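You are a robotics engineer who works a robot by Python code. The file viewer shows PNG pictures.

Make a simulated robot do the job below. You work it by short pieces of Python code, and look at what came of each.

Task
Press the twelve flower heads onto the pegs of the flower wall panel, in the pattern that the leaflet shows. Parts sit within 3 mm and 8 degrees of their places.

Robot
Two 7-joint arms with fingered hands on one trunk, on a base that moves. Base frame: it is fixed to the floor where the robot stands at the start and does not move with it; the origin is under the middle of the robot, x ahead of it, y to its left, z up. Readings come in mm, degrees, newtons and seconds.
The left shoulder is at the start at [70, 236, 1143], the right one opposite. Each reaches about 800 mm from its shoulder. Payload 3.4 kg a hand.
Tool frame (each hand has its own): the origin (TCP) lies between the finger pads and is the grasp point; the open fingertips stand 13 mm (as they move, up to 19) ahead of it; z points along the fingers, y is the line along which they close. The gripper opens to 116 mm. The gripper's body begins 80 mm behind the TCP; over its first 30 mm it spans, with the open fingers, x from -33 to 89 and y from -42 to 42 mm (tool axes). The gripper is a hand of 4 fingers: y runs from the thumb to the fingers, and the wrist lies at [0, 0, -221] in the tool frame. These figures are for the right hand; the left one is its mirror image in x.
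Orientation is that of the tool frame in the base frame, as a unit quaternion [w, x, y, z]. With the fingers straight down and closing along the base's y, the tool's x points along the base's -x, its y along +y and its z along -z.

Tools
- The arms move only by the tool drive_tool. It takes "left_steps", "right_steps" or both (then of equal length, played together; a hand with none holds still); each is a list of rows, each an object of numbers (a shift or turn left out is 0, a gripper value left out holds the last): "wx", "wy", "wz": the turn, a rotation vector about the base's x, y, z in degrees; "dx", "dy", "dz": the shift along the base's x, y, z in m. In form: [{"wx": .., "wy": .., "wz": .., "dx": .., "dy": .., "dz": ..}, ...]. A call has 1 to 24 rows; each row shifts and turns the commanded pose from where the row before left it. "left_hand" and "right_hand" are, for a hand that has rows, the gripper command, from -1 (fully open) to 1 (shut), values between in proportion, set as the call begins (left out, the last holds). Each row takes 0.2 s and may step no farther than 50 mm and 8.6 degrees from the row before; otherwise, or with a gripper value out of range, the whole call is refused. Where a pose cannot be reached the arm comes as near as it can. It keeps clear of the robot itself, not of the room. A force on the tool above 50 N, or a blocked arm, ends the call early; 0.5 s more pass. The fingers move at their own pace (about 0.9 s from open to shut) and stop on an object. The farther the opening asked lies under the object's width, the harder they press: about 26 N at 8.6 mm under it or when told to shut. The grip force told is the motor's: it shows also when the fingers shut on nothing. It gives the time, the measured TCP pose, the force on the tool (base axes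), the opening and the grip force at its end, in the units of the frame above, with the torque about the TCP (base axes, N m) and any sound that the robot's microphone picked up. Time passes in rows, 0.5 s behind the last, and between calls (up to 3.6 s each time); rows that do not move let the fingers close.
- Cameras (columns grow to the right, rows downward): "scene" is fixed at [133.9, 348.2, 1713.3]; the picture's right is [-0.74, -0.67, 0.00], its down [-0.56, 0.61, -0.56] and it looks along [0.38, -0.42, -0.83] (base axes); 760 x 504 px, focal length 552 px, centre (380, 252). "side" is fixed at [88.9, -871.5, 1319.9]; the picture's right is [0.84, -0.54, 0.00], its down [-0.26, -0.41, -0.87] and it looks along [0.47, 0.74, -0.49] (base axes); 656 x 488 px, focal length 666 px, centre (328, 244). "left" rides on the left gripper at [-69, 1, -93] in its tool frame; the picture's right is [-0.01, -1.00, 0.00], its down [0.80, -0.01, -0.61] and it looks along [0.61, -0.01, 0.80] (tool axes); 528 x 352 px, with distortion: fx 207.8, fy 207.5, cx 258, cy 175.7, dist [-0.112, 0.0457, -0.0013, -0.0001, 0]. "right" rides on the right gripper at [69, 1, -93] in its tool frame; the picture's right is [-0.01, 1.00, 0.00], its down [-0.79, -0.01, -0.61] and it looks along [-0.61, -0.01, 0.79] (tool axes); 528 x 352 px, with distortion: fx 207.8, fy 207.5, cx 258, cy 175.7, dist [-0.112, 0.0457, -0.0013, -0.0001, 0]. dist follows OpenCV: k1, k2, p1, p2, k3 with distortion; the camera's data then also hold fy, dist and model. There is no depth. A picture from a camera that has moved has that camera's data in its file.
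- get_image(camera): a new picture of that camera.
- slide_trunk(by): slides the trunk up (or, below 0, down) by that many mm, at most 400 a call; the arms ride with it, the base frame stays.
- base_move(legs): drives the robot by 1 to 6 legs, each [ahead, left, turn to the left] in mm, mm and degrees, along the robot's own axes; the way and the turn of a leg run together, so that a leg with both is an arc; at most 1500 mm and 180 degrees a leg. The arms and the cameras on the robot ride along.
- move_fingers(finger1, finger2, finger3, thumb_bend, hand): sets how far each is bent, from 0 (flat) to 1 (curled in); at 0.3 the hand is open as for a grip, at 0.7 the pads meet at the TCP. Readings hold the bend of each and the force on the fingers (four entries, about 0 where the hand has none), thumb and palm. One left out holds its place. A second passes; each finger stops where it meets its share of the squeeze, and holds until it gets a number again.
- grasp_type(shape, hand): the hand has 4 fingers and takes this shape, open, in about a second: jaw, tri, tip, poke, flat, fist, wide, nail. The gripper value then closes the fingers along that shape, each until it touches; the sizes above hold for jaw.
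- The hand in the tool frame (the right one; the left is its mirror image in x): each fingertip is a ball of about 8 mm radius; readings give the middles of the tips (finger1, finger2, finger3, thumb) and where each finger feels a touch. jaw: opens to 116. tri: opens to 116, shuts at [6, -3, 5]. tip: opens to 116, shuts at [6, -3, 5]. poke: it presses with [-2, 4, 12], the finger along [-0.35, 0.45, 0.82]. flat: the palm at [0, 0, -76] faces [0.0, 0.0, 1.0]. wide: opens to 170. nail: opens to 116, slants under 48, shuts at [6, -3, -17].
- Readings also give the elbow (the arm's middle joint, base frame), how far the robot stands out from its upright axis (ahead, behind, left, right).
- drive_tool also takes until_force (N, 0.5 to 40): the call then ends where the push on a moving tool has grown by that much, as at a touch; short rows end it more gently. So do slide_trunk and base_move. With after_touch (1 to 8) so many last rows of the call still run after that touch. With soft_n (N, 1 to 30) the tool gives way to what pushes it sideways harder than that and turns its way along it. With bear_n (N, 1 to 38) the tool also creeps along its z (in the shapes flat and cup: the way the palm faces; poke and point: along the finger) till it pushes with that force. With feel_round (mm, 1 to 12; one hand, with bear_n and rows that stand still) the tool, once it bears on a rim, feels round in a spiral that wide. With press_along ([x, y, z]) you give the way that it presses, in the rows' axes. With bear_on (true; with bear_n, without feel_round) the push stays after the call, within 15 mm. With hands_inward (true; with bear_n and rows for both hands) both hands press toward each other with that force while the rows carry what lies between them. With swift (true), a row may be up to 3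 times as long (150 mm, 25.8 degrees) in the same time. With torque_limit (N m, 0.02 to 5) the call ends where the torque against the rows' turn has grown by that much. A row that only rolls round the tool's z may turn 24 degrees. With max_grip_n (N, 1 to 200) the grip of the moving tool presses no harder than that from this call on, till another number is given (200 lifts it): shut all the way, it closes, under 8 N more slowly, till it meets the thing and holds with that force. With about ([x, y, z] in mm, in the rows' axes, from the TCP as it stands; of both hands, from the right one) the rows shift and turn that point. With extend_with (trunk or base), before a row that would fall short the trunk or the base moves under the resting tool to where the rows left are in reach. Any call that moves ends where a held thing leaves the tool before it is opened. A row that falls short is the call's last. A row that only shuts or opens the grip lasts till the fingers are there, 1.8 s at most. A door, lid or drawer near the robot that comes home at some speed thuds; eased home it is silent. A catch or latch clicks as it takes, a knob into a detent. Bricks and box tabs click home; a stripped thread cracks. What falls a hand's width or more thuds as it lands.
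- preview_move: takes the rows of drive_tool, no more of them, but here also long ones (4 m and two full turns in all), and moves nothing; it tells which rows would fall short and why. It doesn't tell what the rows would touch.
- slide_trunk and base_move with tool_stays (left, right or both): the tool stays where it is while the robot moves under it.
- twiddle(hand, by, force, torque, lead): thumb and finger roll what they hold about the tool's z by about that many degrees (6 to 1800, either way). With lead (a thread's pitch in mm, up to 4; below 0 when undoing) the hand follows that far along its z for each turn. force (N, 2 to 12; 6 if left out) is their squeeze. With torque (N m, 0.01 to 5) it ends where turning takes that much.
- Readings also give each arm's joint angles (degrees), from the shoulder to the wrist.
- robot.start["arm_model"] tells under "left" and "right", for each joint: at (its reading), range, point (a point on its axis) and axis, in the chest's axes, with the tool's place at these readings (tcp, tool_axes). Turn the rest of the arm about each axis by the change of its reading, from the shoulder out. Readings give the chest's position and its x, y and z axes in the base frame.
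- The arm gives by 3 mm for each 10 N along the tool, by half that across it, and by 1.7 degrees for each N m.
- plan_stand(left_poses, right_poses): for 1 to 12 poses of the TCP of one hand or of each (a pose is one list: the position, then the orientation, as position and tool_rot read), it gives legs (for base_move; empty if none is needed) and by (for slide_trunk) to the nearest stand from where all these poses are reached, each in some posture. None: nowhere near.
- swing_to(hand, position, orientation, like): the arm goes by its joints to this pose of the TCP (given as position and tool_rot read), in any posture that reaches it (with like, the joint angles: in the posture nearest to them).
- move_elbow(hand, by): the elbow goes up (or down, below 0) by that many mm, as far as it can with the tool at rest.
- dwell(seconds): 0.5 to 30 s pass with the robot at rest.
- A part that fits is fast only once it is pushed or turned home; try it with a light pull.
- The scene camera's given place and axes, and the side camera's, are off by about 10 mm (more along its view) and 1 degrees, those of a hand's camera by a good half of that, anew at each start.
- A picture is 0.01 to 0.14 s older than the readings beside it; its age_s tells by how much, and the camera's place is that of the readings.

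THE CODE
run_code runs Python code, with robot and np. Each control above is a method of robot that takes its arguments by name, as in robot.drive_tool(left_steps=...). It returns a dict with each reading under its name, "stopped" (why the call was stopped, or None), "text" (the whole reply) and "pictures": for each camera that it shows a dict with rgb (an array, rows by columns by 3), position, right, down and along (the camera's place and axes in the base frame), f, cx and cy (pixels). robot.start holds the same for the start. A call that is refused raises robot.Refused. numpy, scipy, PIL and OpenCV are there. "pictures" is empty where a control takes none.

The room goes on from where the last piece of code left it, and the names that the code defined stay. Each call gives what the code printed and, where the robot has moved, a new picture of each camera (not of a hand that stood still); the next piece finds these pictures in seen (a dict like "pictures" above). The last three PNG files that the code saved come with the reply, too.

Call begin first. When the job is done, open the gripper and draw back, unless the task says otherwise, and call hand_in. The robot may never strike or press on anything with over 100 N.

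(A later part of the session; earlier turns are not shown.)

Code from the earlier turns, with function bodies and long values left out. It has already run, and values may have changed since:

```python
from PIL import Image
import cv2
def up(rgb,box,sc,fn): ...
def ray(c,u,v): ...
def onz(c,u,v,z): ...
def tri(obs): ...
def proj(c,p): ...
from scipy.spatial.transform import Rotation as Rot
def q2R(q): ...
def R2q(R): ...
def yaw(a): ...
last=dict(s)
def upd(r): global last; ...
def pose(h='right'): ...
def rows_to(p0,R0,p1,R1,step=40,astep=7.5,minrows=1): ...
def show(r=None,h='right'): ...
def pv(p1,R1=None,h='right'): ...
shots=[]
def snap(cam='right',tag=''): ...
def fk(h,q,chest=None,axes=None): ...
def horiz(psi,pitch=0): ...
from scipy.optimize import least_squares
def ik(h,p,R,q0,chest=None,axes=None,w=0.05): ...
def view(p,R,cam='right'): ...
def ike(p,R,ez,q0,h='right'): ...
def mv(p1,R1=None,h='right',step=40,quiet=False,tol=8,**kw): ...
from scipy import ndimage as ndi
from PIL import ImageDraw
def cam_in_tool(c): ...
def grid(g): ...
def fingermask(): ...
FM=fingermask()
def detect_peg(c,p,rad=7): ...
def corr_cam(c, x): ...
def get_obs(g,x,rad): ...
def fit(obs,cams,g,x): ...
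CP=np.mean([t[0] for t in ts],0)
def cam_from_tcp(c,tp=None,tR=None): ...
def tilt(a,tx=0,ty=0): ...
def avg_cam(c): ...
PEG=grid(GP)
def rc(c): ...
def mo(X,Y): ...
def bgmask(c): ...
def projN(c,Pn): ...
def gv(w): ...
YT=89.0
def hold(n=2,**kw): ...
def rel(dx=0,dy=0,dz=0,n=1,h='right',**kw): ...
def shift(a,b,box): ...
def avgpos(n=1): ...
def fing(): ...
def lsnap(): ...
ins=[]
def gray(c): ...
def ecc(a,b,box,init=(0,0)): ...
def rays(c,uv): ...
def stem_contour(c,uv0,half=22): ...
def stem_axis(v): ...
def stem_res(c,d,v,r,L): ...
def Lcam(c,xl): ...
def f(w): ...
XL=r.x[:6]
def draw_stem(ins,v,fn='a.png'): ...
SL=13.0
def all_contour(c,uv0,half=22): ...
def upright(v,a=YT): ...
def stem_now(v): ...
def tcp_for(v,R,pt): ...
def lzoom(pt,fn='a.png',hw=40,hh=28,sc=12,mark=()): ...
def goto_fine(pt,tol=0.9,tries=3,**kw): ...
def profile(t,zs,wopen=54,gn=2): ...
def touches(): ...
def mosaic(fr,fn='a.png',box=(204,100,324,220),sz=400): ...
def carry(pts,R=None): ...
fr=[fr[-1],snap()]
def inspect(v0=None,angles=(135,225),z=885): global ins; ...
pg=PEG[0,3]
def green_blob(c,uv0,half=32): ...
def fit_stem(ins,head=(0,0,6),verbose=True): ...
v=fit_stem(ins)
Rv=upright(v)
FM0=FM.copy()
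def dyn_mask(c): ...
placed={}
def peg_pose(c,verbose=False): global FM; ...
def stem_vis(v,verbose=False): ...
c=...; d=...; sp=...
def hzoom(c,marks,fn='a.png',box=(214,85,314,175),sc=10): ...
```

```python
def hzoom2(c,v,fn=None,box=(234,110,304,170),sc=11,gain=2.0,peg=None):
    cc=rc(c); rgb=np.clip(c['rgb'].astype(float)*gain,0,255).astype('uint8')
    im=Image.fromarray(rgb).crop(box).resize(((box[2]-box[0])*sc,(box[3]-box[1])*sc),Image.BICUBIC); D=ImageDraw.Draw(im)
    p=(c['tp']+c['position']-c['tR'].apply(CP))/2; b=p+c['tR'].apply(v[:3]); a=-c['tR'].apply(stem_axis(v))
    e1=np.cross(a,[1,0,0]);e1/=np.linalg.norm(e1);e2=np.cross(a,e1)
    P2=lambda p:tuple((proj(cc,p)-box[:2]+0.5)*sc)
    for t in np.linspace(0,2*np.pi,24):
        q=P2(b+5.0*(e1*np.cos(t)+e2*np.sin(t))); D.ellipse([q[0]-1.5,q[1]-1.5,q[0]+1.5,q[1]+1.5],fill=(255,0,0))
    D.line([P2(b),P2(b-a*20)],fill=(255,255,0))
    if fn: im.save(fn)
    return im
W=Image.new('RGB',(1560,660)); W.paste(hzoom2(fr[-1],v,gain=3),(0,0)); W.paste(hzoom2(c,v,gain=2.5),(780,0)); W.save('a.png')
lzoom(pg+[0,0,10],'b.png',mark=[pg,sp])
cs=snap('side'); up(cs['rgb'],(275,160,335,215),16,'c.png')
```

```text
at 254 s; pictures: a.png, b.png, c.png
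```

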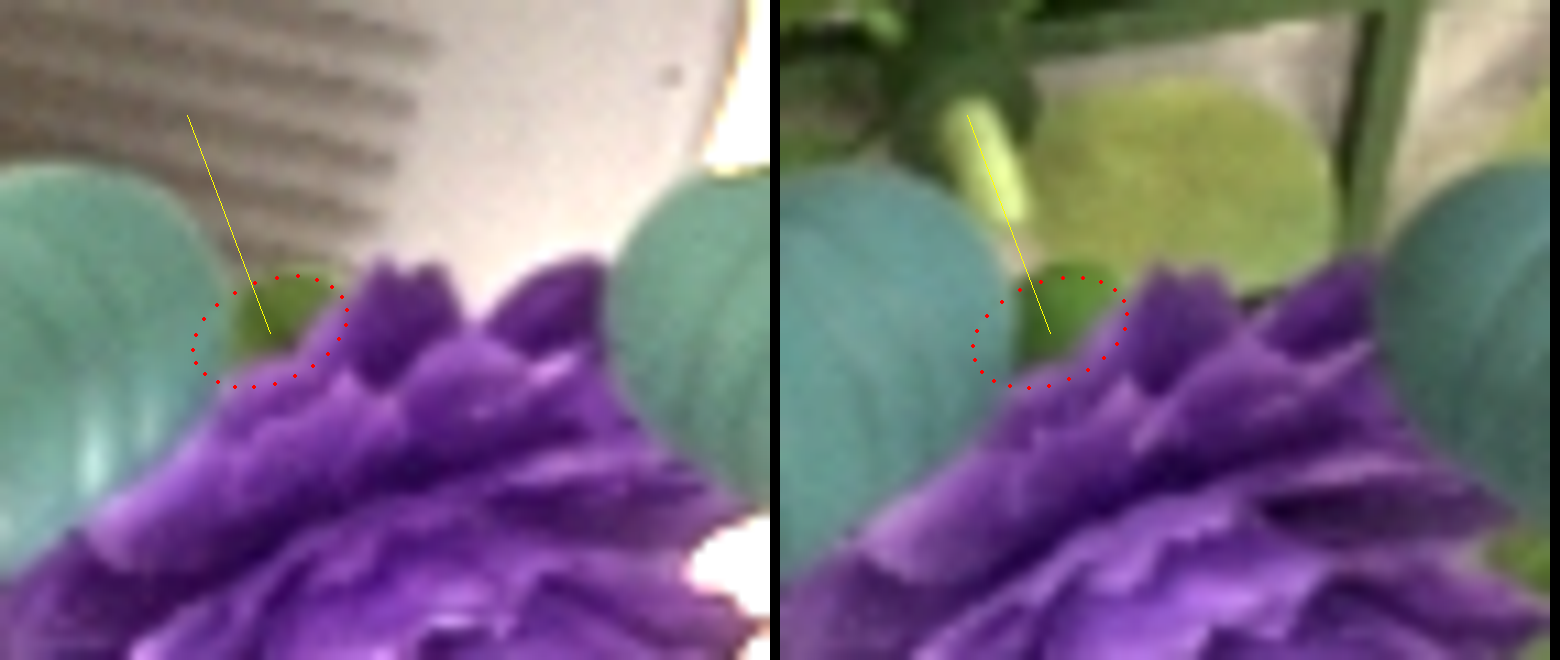

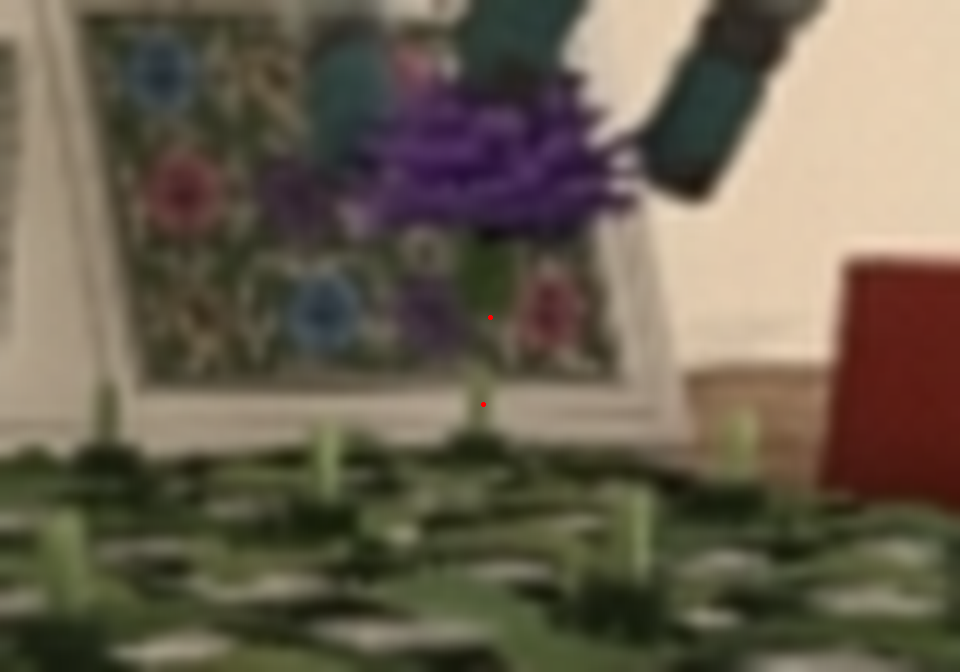

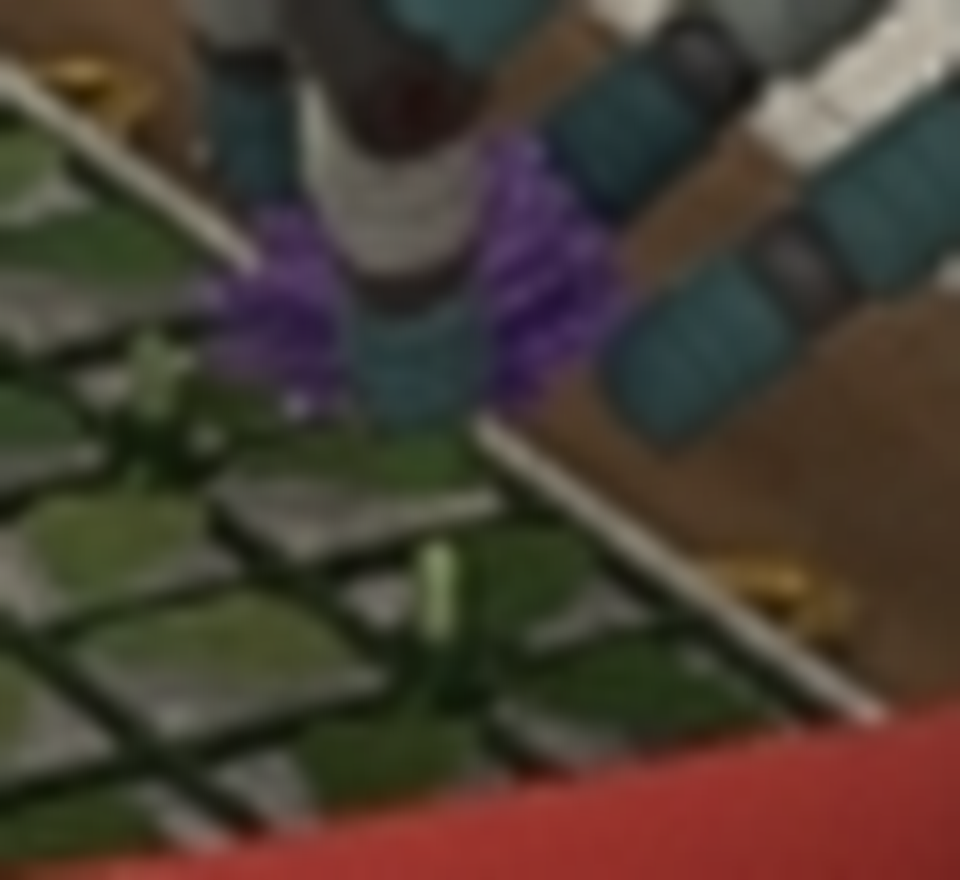

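```python
def step_down(dz,dxy=(0,0),fmax=3):
    rows=[dict(dx=dxy[0]/1000,dy=dxy[1]/1000,dz=-dz/1000),{},{}]
    upd(robot.drive_tool(right_steps=rows))
    c,sp=stem_vis(v); F=np.array(last.get('right_mean force',last['right_force']))
    print('stem',np.round(sp-pg,1),'F',F,'ff',last['right_finger forces'],'w',last['right_width'], 'SOUND' if 'sound' in last['text'] else '')
    return c,sp,F
fr=[]
for k in range(10):
    e=(pg-sp)[:2]; e=e if (np.linalg.norm(e)>0.4 and sp[2]>813) else (0,0)
    c,sp,F=step_down(1.8 if sp[2]>815 else 1.0,np.array(e)*0.7); fr.append(c)
    if F[2]>2.5: break
W=Image.new('RGB',(1560,660)); W.paste(hzoom2(fr[-3],v,gain=2.5),(0,0)); W.paste(hzoom2(c,v,gain=2.5),(780,0)); W.save('a.png')
lzoom(pg+[0,0,10],'b.png',mark=[pg,sp])
```

```text
stem [ 0.7  0.6 11.6] F [ 0.   0.1 -0.5] ff [5.8, 1.1, 5.2, 0.0, 1.2, 0.0] w 23.6 
stem [0.4 0.3 9.8] F [-0.3 -0.3 -0. ] ff [6.0, 1.1, 5.2, 0.1, 1.2, 0.0] w 23.6 
stem [-0.7 -0.3  8.1] F [ 0.3 -0.2 -0.5] ff [5.8, 1.0, 5.2, 0.0, 1.2, 0.1] w 23.6 
stem [-0.1 -0.2  7.2] F [ 0.2  0.2 -0.1] ff [5.8, 1.0, 5.3, 0.0, 1.2, 0.0] w 23.6 
stem [ 0.  -0.4  7.5] F [ 0.1 -0.1 -0.5] ff [5.9, 1.1, 5.2, 0.1, 1.2, 0.0] w 23.6 
stem [-0.7  0.2  6.8] F [ 0.   0.2 -0.4] ff [5.9, 1.1, 5.3, 0.1, 1.2, 0.0] w 23.6 
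stem [ 0.8 -0.1  4.9] F [0.2 0.1 0.2] ff [5.8, 1.0, 5.9, 0.0, 1.2, 0.0] w 23.6 
stem [ 0.5 -0.   4.1] F [0.4 0.2 0.6] ff [5.8, 1.1, 6.4, 0.0, 1.2, 0.0] w 23.6 
stem [0.8 0.3 3. ] F [0.6 0.2 1.8] ff [5.9, 1.5, 6.7, 0.1, 1.1, 0.1] w 23.6 
stem [0.6 0.5 3.1] F [1.5 0.3 1.1] ff [5.8, 1.3, 6.6, 0.0, 1.3, 0.0] w 23.6
at 262 s; pictures: scene, right, side, a.png, b.png
```

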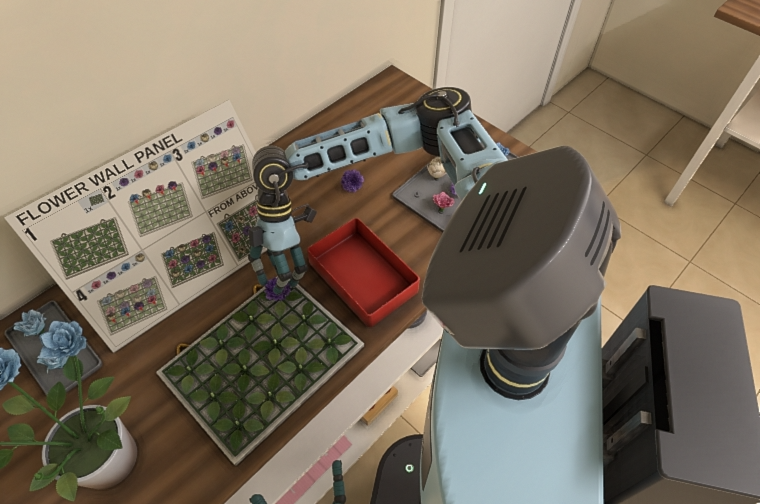

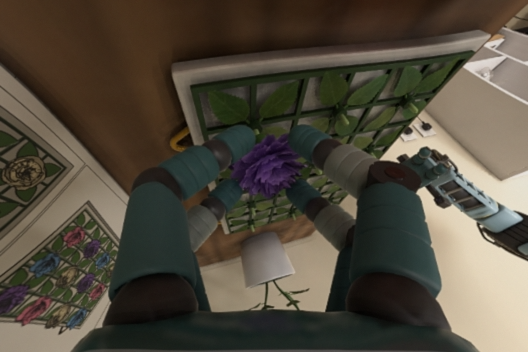

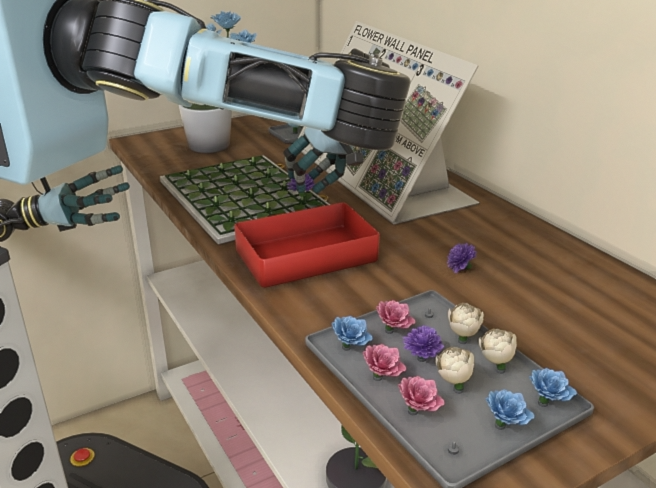

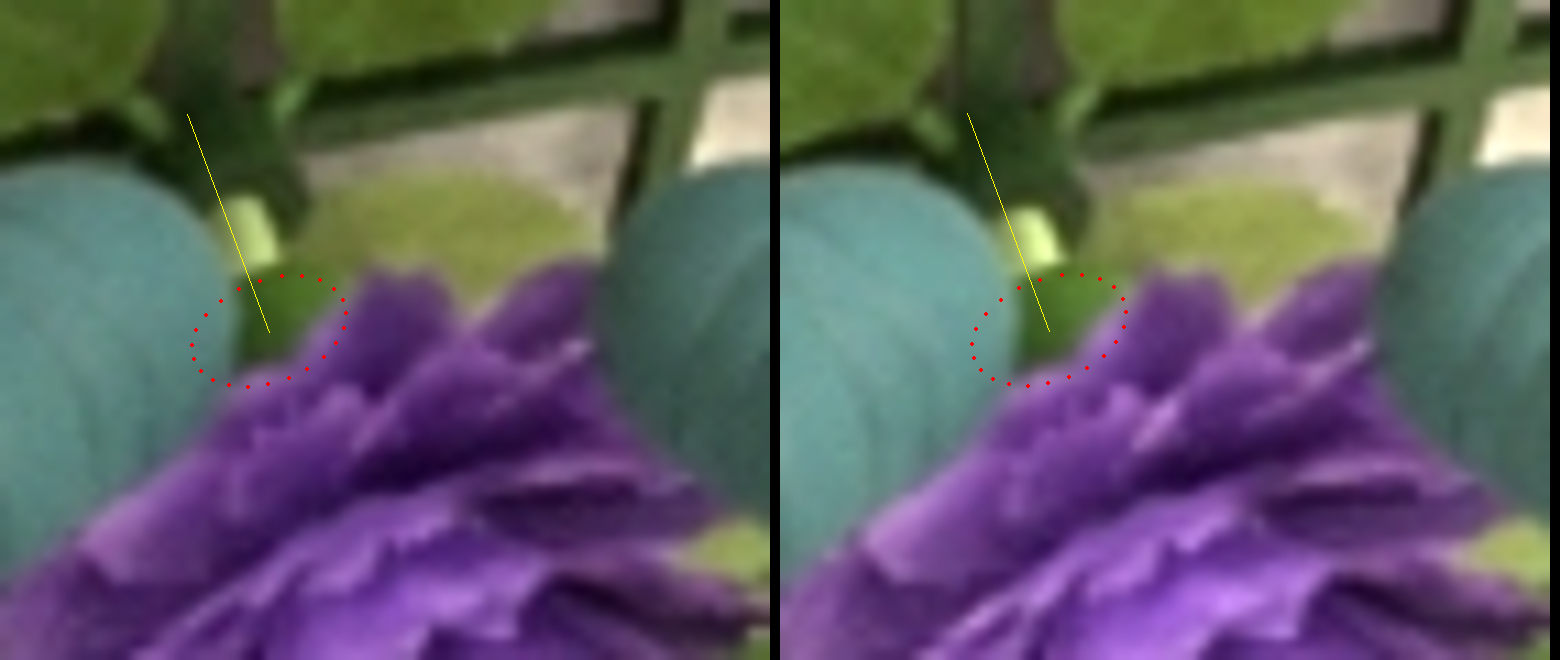

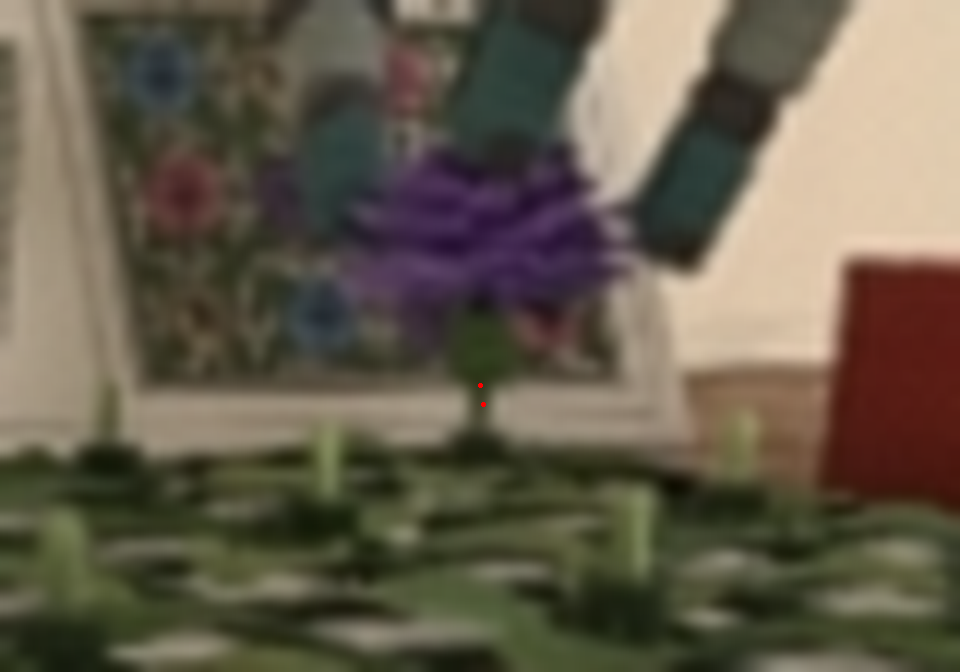

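```python
fr=[c]
for k in range(6):
    c,sp,F=step_down(1.0,np.clip(F[:2]*0.2,-0.4,0.4)); fr.append(c)
    if F[2]>6: break
W=Image.new('RGB',(1560,660)); W.paste(hzoom2(fr[len(fr)//2],v,gain=2.5),(0,0)); W.paste(hzoom2(c,v,gain=2.5),(780,0)); W.save('a.png')
lzoom(pg+[0,0,10],'b.png',mark=[pg,sp]); fing()
```

```text
stem [0.9 0.  1. ] F [1.2 0.8 2.5] ff [6.0, 1.6, 7.3, 0.0, 1.1, 0.0] w 23.4 
stem [0.6 0.3 0.7] F [1.2 0.2 3. ] ff [6.2, 1.4, 7.6, 0.0, 1.1, 0.0] w 23.4 
stem [ 0.9  0.1 -0.1] F [1.3 0.1 4.6] ff [6.3, 2.2, 8.0, 0.0, 1.1, 0.0] w 23.4 
stem [ 0.6  0.2 -0.8] F [1.7 0.2 5.7] ff [6.6, 2.7, 8.0, 0.0, 0.8, 0.0] w 23.4 
stem [ 1.3  0.1 -1.2] F [ 0.2 -0.3  6.5] ff [7.4, 3.4, 7.2, 0.0, 0.9, 0.1] w 23.4 
w 23.4 g 5.4 ff [7.4, 3.4, 7.2, 0.0, 0.9, 0.1] tips [[19.7, 19.8, 3.2], [-19.5, 20.4, 3.0], [-18.1, -22.6, 3.9], [18.6, -12.5, 2.9]] F [-0.7, -0.7, 6.3] T [0.06, 0.05, 0.0]
at 265 s; pictures: scene, right, side, a.png, b.png
```

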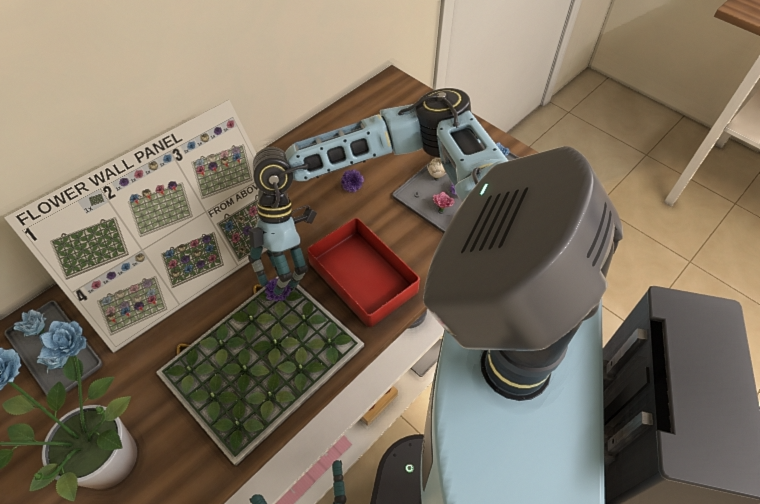

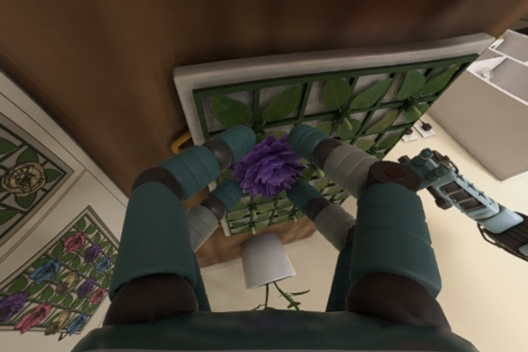

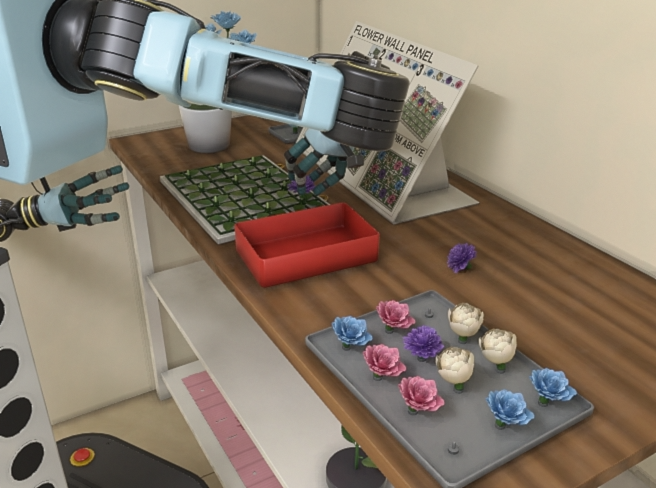

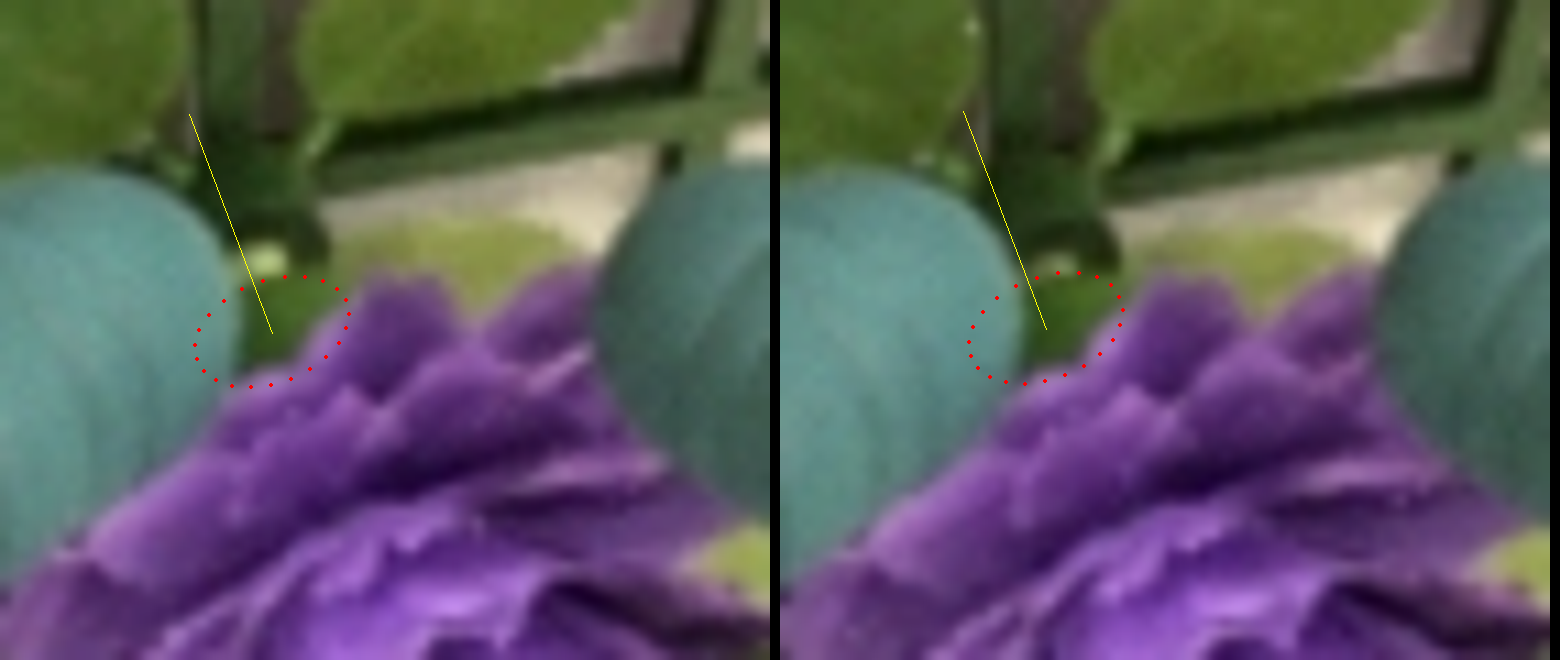

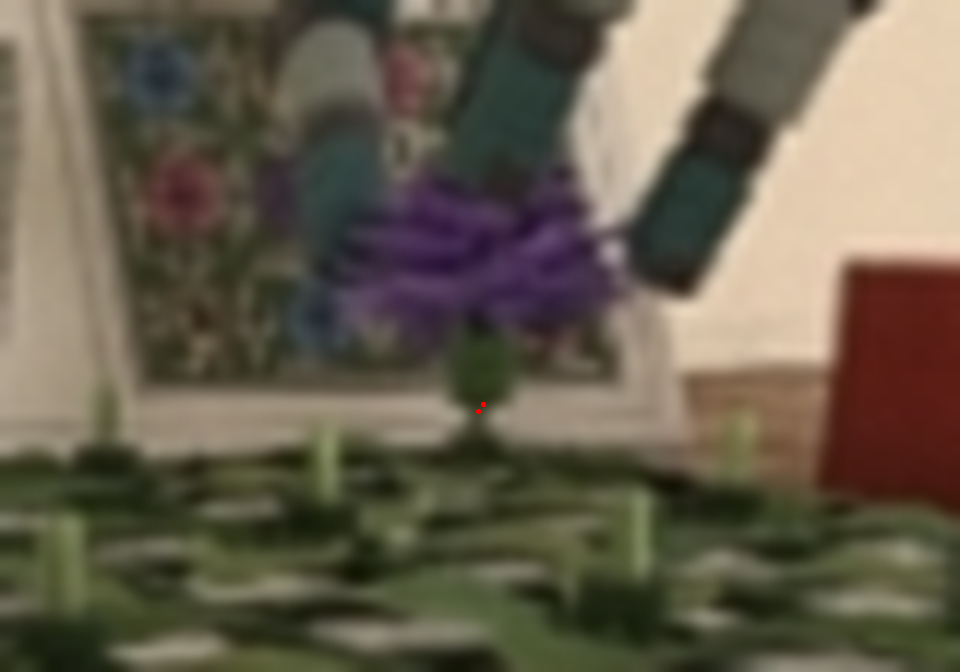

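```python
fr=[c]
for k in range(7):
    c,sp,F=step_down(1.1,np.clip(F[:2]*0.2,-0.4,0.4)); fr.append(c)
    if 'sound' in last['text'].lower() or 'click' in last['text'].lower(): print(last['text'][-300:])
    if F[2]>14 or last['right_width']>27: break
W=Image.new('RGB',(1560,660)); W.paste(hzoom2(fr[len(fr)//2],v,gain=2.5),(0,0)); W.paste(hzoom2(c,v,gain=2.5),(780,0)); W.save('a.png')
lzoom(pg+[0,0,10],'b.png',mark=[pg,sp]); fing()
```

```text
stem [ 1.3 -0.1 -1.6] F [-0.1  0.1  6.6] ff [7.3, 3.7, 7.4, 0.0, 0.8, 0.1] w 23.5 
stem [ 1.1  0.  -3.6] F [0.6 0.3 7. ] ff [7.1, 3.2, 8.1, 0.0, 0.9, 0.0] w 23.5 
stem [ 1.   0.1 -4.2] F [1.2 0.2 5.9] ff [7.2, 2.4, 8.5, 0.0, 0.8, 0.0] w 23.5 
stem [ 1.7 -0.4 -5.6] F [-0.2 -0.2  6.1] ff [7.6, 3.5, 6.8, 0.1, 0.9, 0.0] w 23.5 
stem [ 0.7 -0.4 -5.5] F [-1.2 -0.7  6.7] ff [7.8, 4.1, 6.6, 0.1, 0.7, 0.0] w 23.5 
stem [ 1.8  0.2 -6.4] F [-1.1 -0.5 10.6] ff [8.5, 5.4, 7.4, 0.1, 0.6, 0.1] w 23.8 
stem [ 1.7 -0.1 -6.7] F [-0.2  0.3 12. ] ff [8.2, 6.0, 8.2, 0.1, 0.4, 0.0] w 23.8 
w 23.8 g 5.8 ff [8.2, 6.0, 8.2, 0.1, 0.4, 0.0] tips [[18.8, 21.0, 4.0], [-19.0, 22.4, 2.9], [-18.5, -20.9, 4.6], [19.3, -12.4, 3.4]] F [-0.2, 0.2, 11.8] T [0.13, 0.08, 0.0]
at 270 s; pictures: scene, right, side, a.png, b.png
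```

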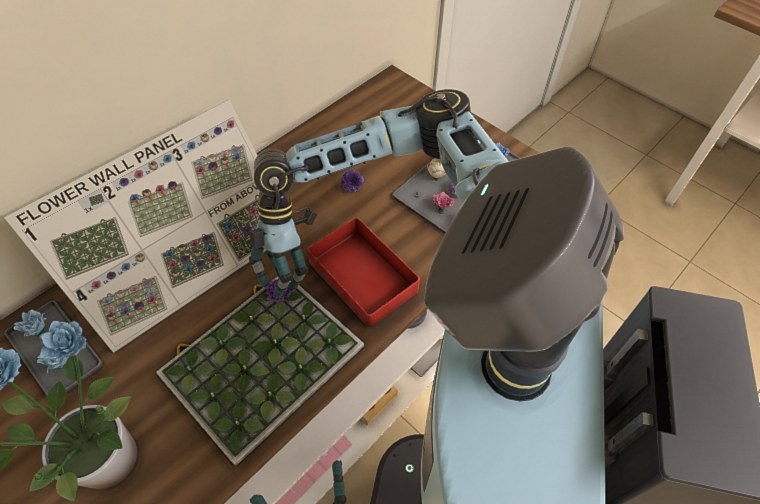

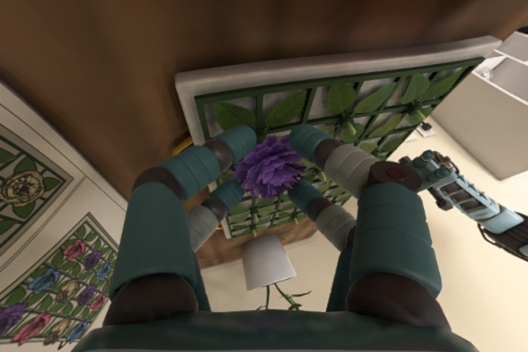

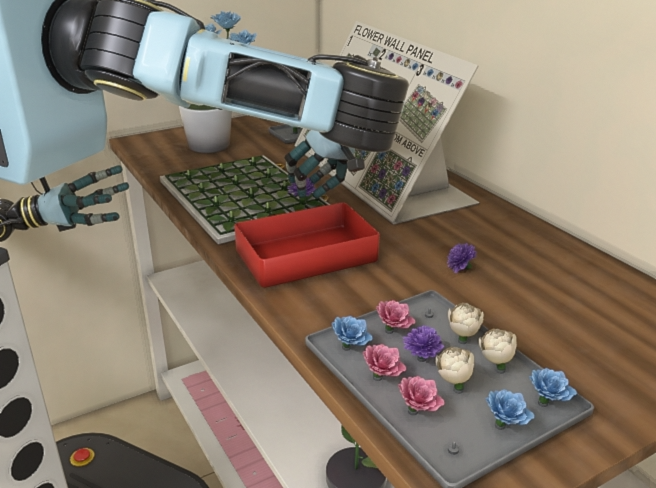

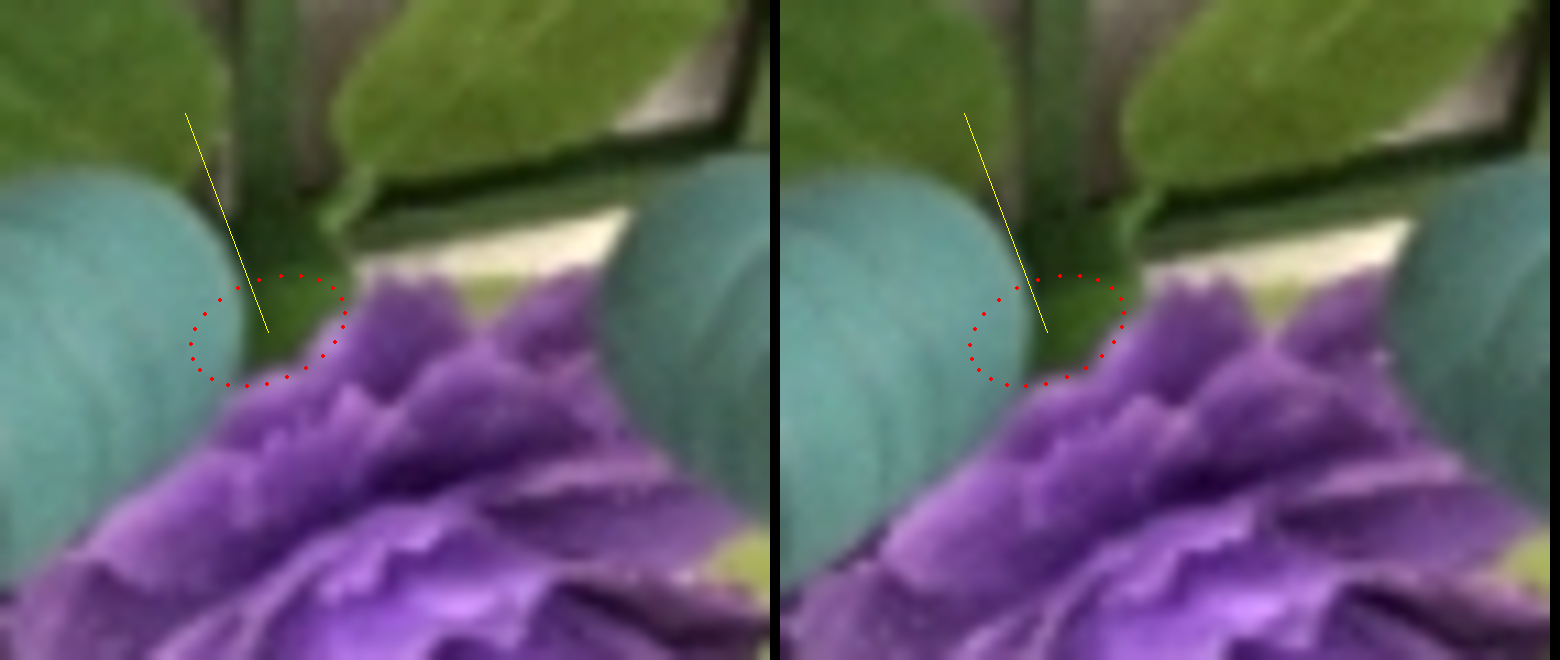

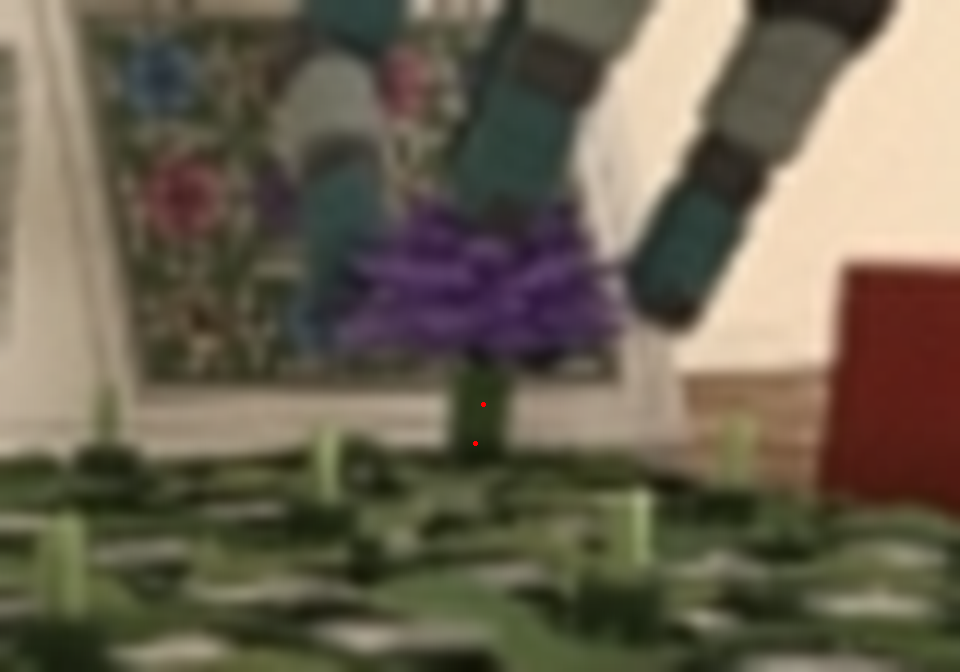

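```python
c,sp,F=step_down(0.8); 
rel(0,0,3.5); fing()
hold(3,right_hand=gv(46)); fing()
rel(0,0,50,n=4); placed[(0,3)]='purple'
mv([620,60,890],yaw(YT),quiet=True)
lzoom(pg+[0,0,15],'b.png',mark=[pg,pg+[0,0,40]])
cs=snap('side'); up(cs['rgb'],(260,150,350,220),10,'c.png')
```

```text
stem [ 1.8 -0.2 -6.7] F [-0.5 -0.9 14. ] ff [8.8, 6.9, 8.1, 0.1, 0.5, 0.0] w 24.0 
w 24.0 g 5.8 ff [8.1, 4.4, 8.2, 0.0, 0.6, 0.0] tips [[18.8, 21.0, 4.0], [-18.8, 21.7, 2.9], [-18.5, -20.9, 4.6], [19.3, -12.4, 3.4]] F [0.5, 0.2, 9.0] T [0.12, 0.06, -0.01]
w 45.9 g 0.1 ff [0.0, 0.0, 0.0, 0.1, 0.0, 0.0] tips [[19.2, 31.8, 5.6], [-18.7, 31.1, 5.2], [-19.0, -31.2, 4.9], [18.7, -31.3, 5.0]] F [-0.2, 0.5, -0.5] T [-0.02, -0.01, 0.03]
at 277 s; pictures: scene, right, side, b.png, c.png
```

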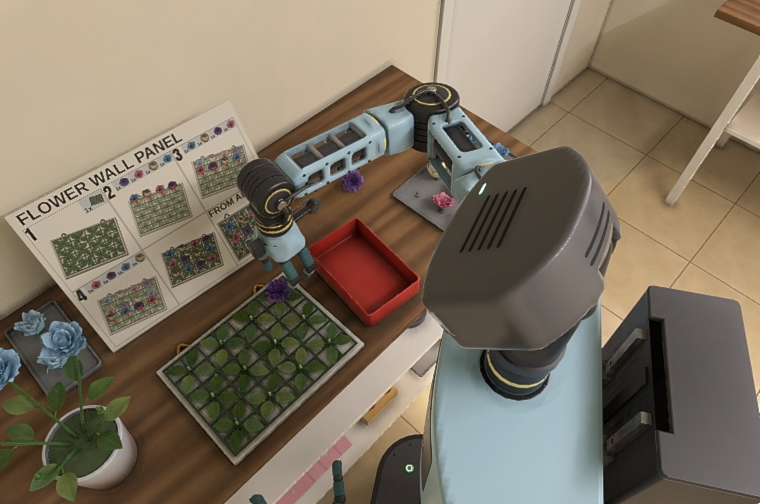

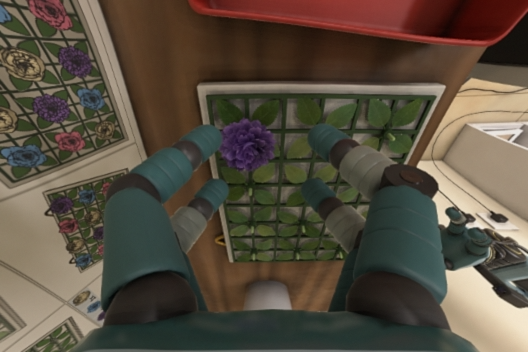

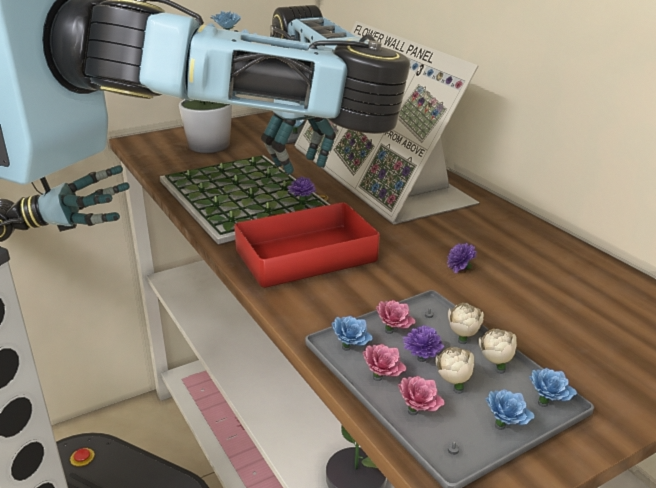

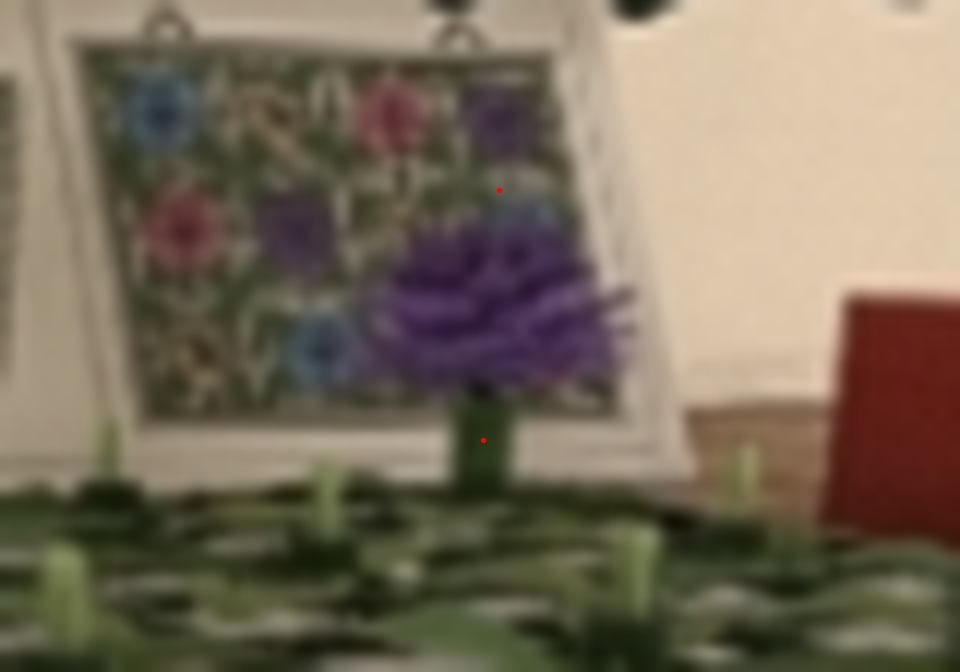

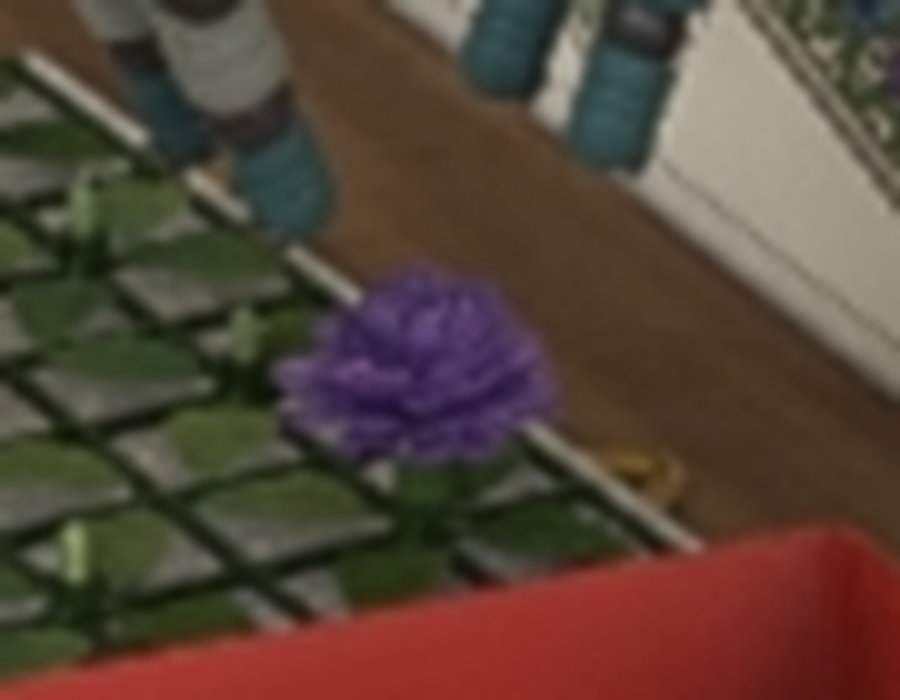

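```python
carry([[620,-150,895]]); hold(1,right_hand=-1)
tv2=[]
for p,a in (([600,-300,880],YT),([545,-370,880],YT),([545,-460,880],YT),([620,-430,880],135),([660,-400,880],180),([600,-330,880],20)):
    mv(p,yaw(a),quiet=True); hold(1); tv2.append(snap())
T2=[rc(c) for c in tv2]
W=Image.new('RGB',(1600,1680))
for i,k in enumerate(tv2): W.paste(Image.fromarray(k['rgb']).crop((64,0,464,280)).resize((800,560),Image.LANCZOS),(800*(i%2),560*(i//2)))
W.save('a.png')
```

```text
at 295 s; pictures: scene, right, side, a.png
```

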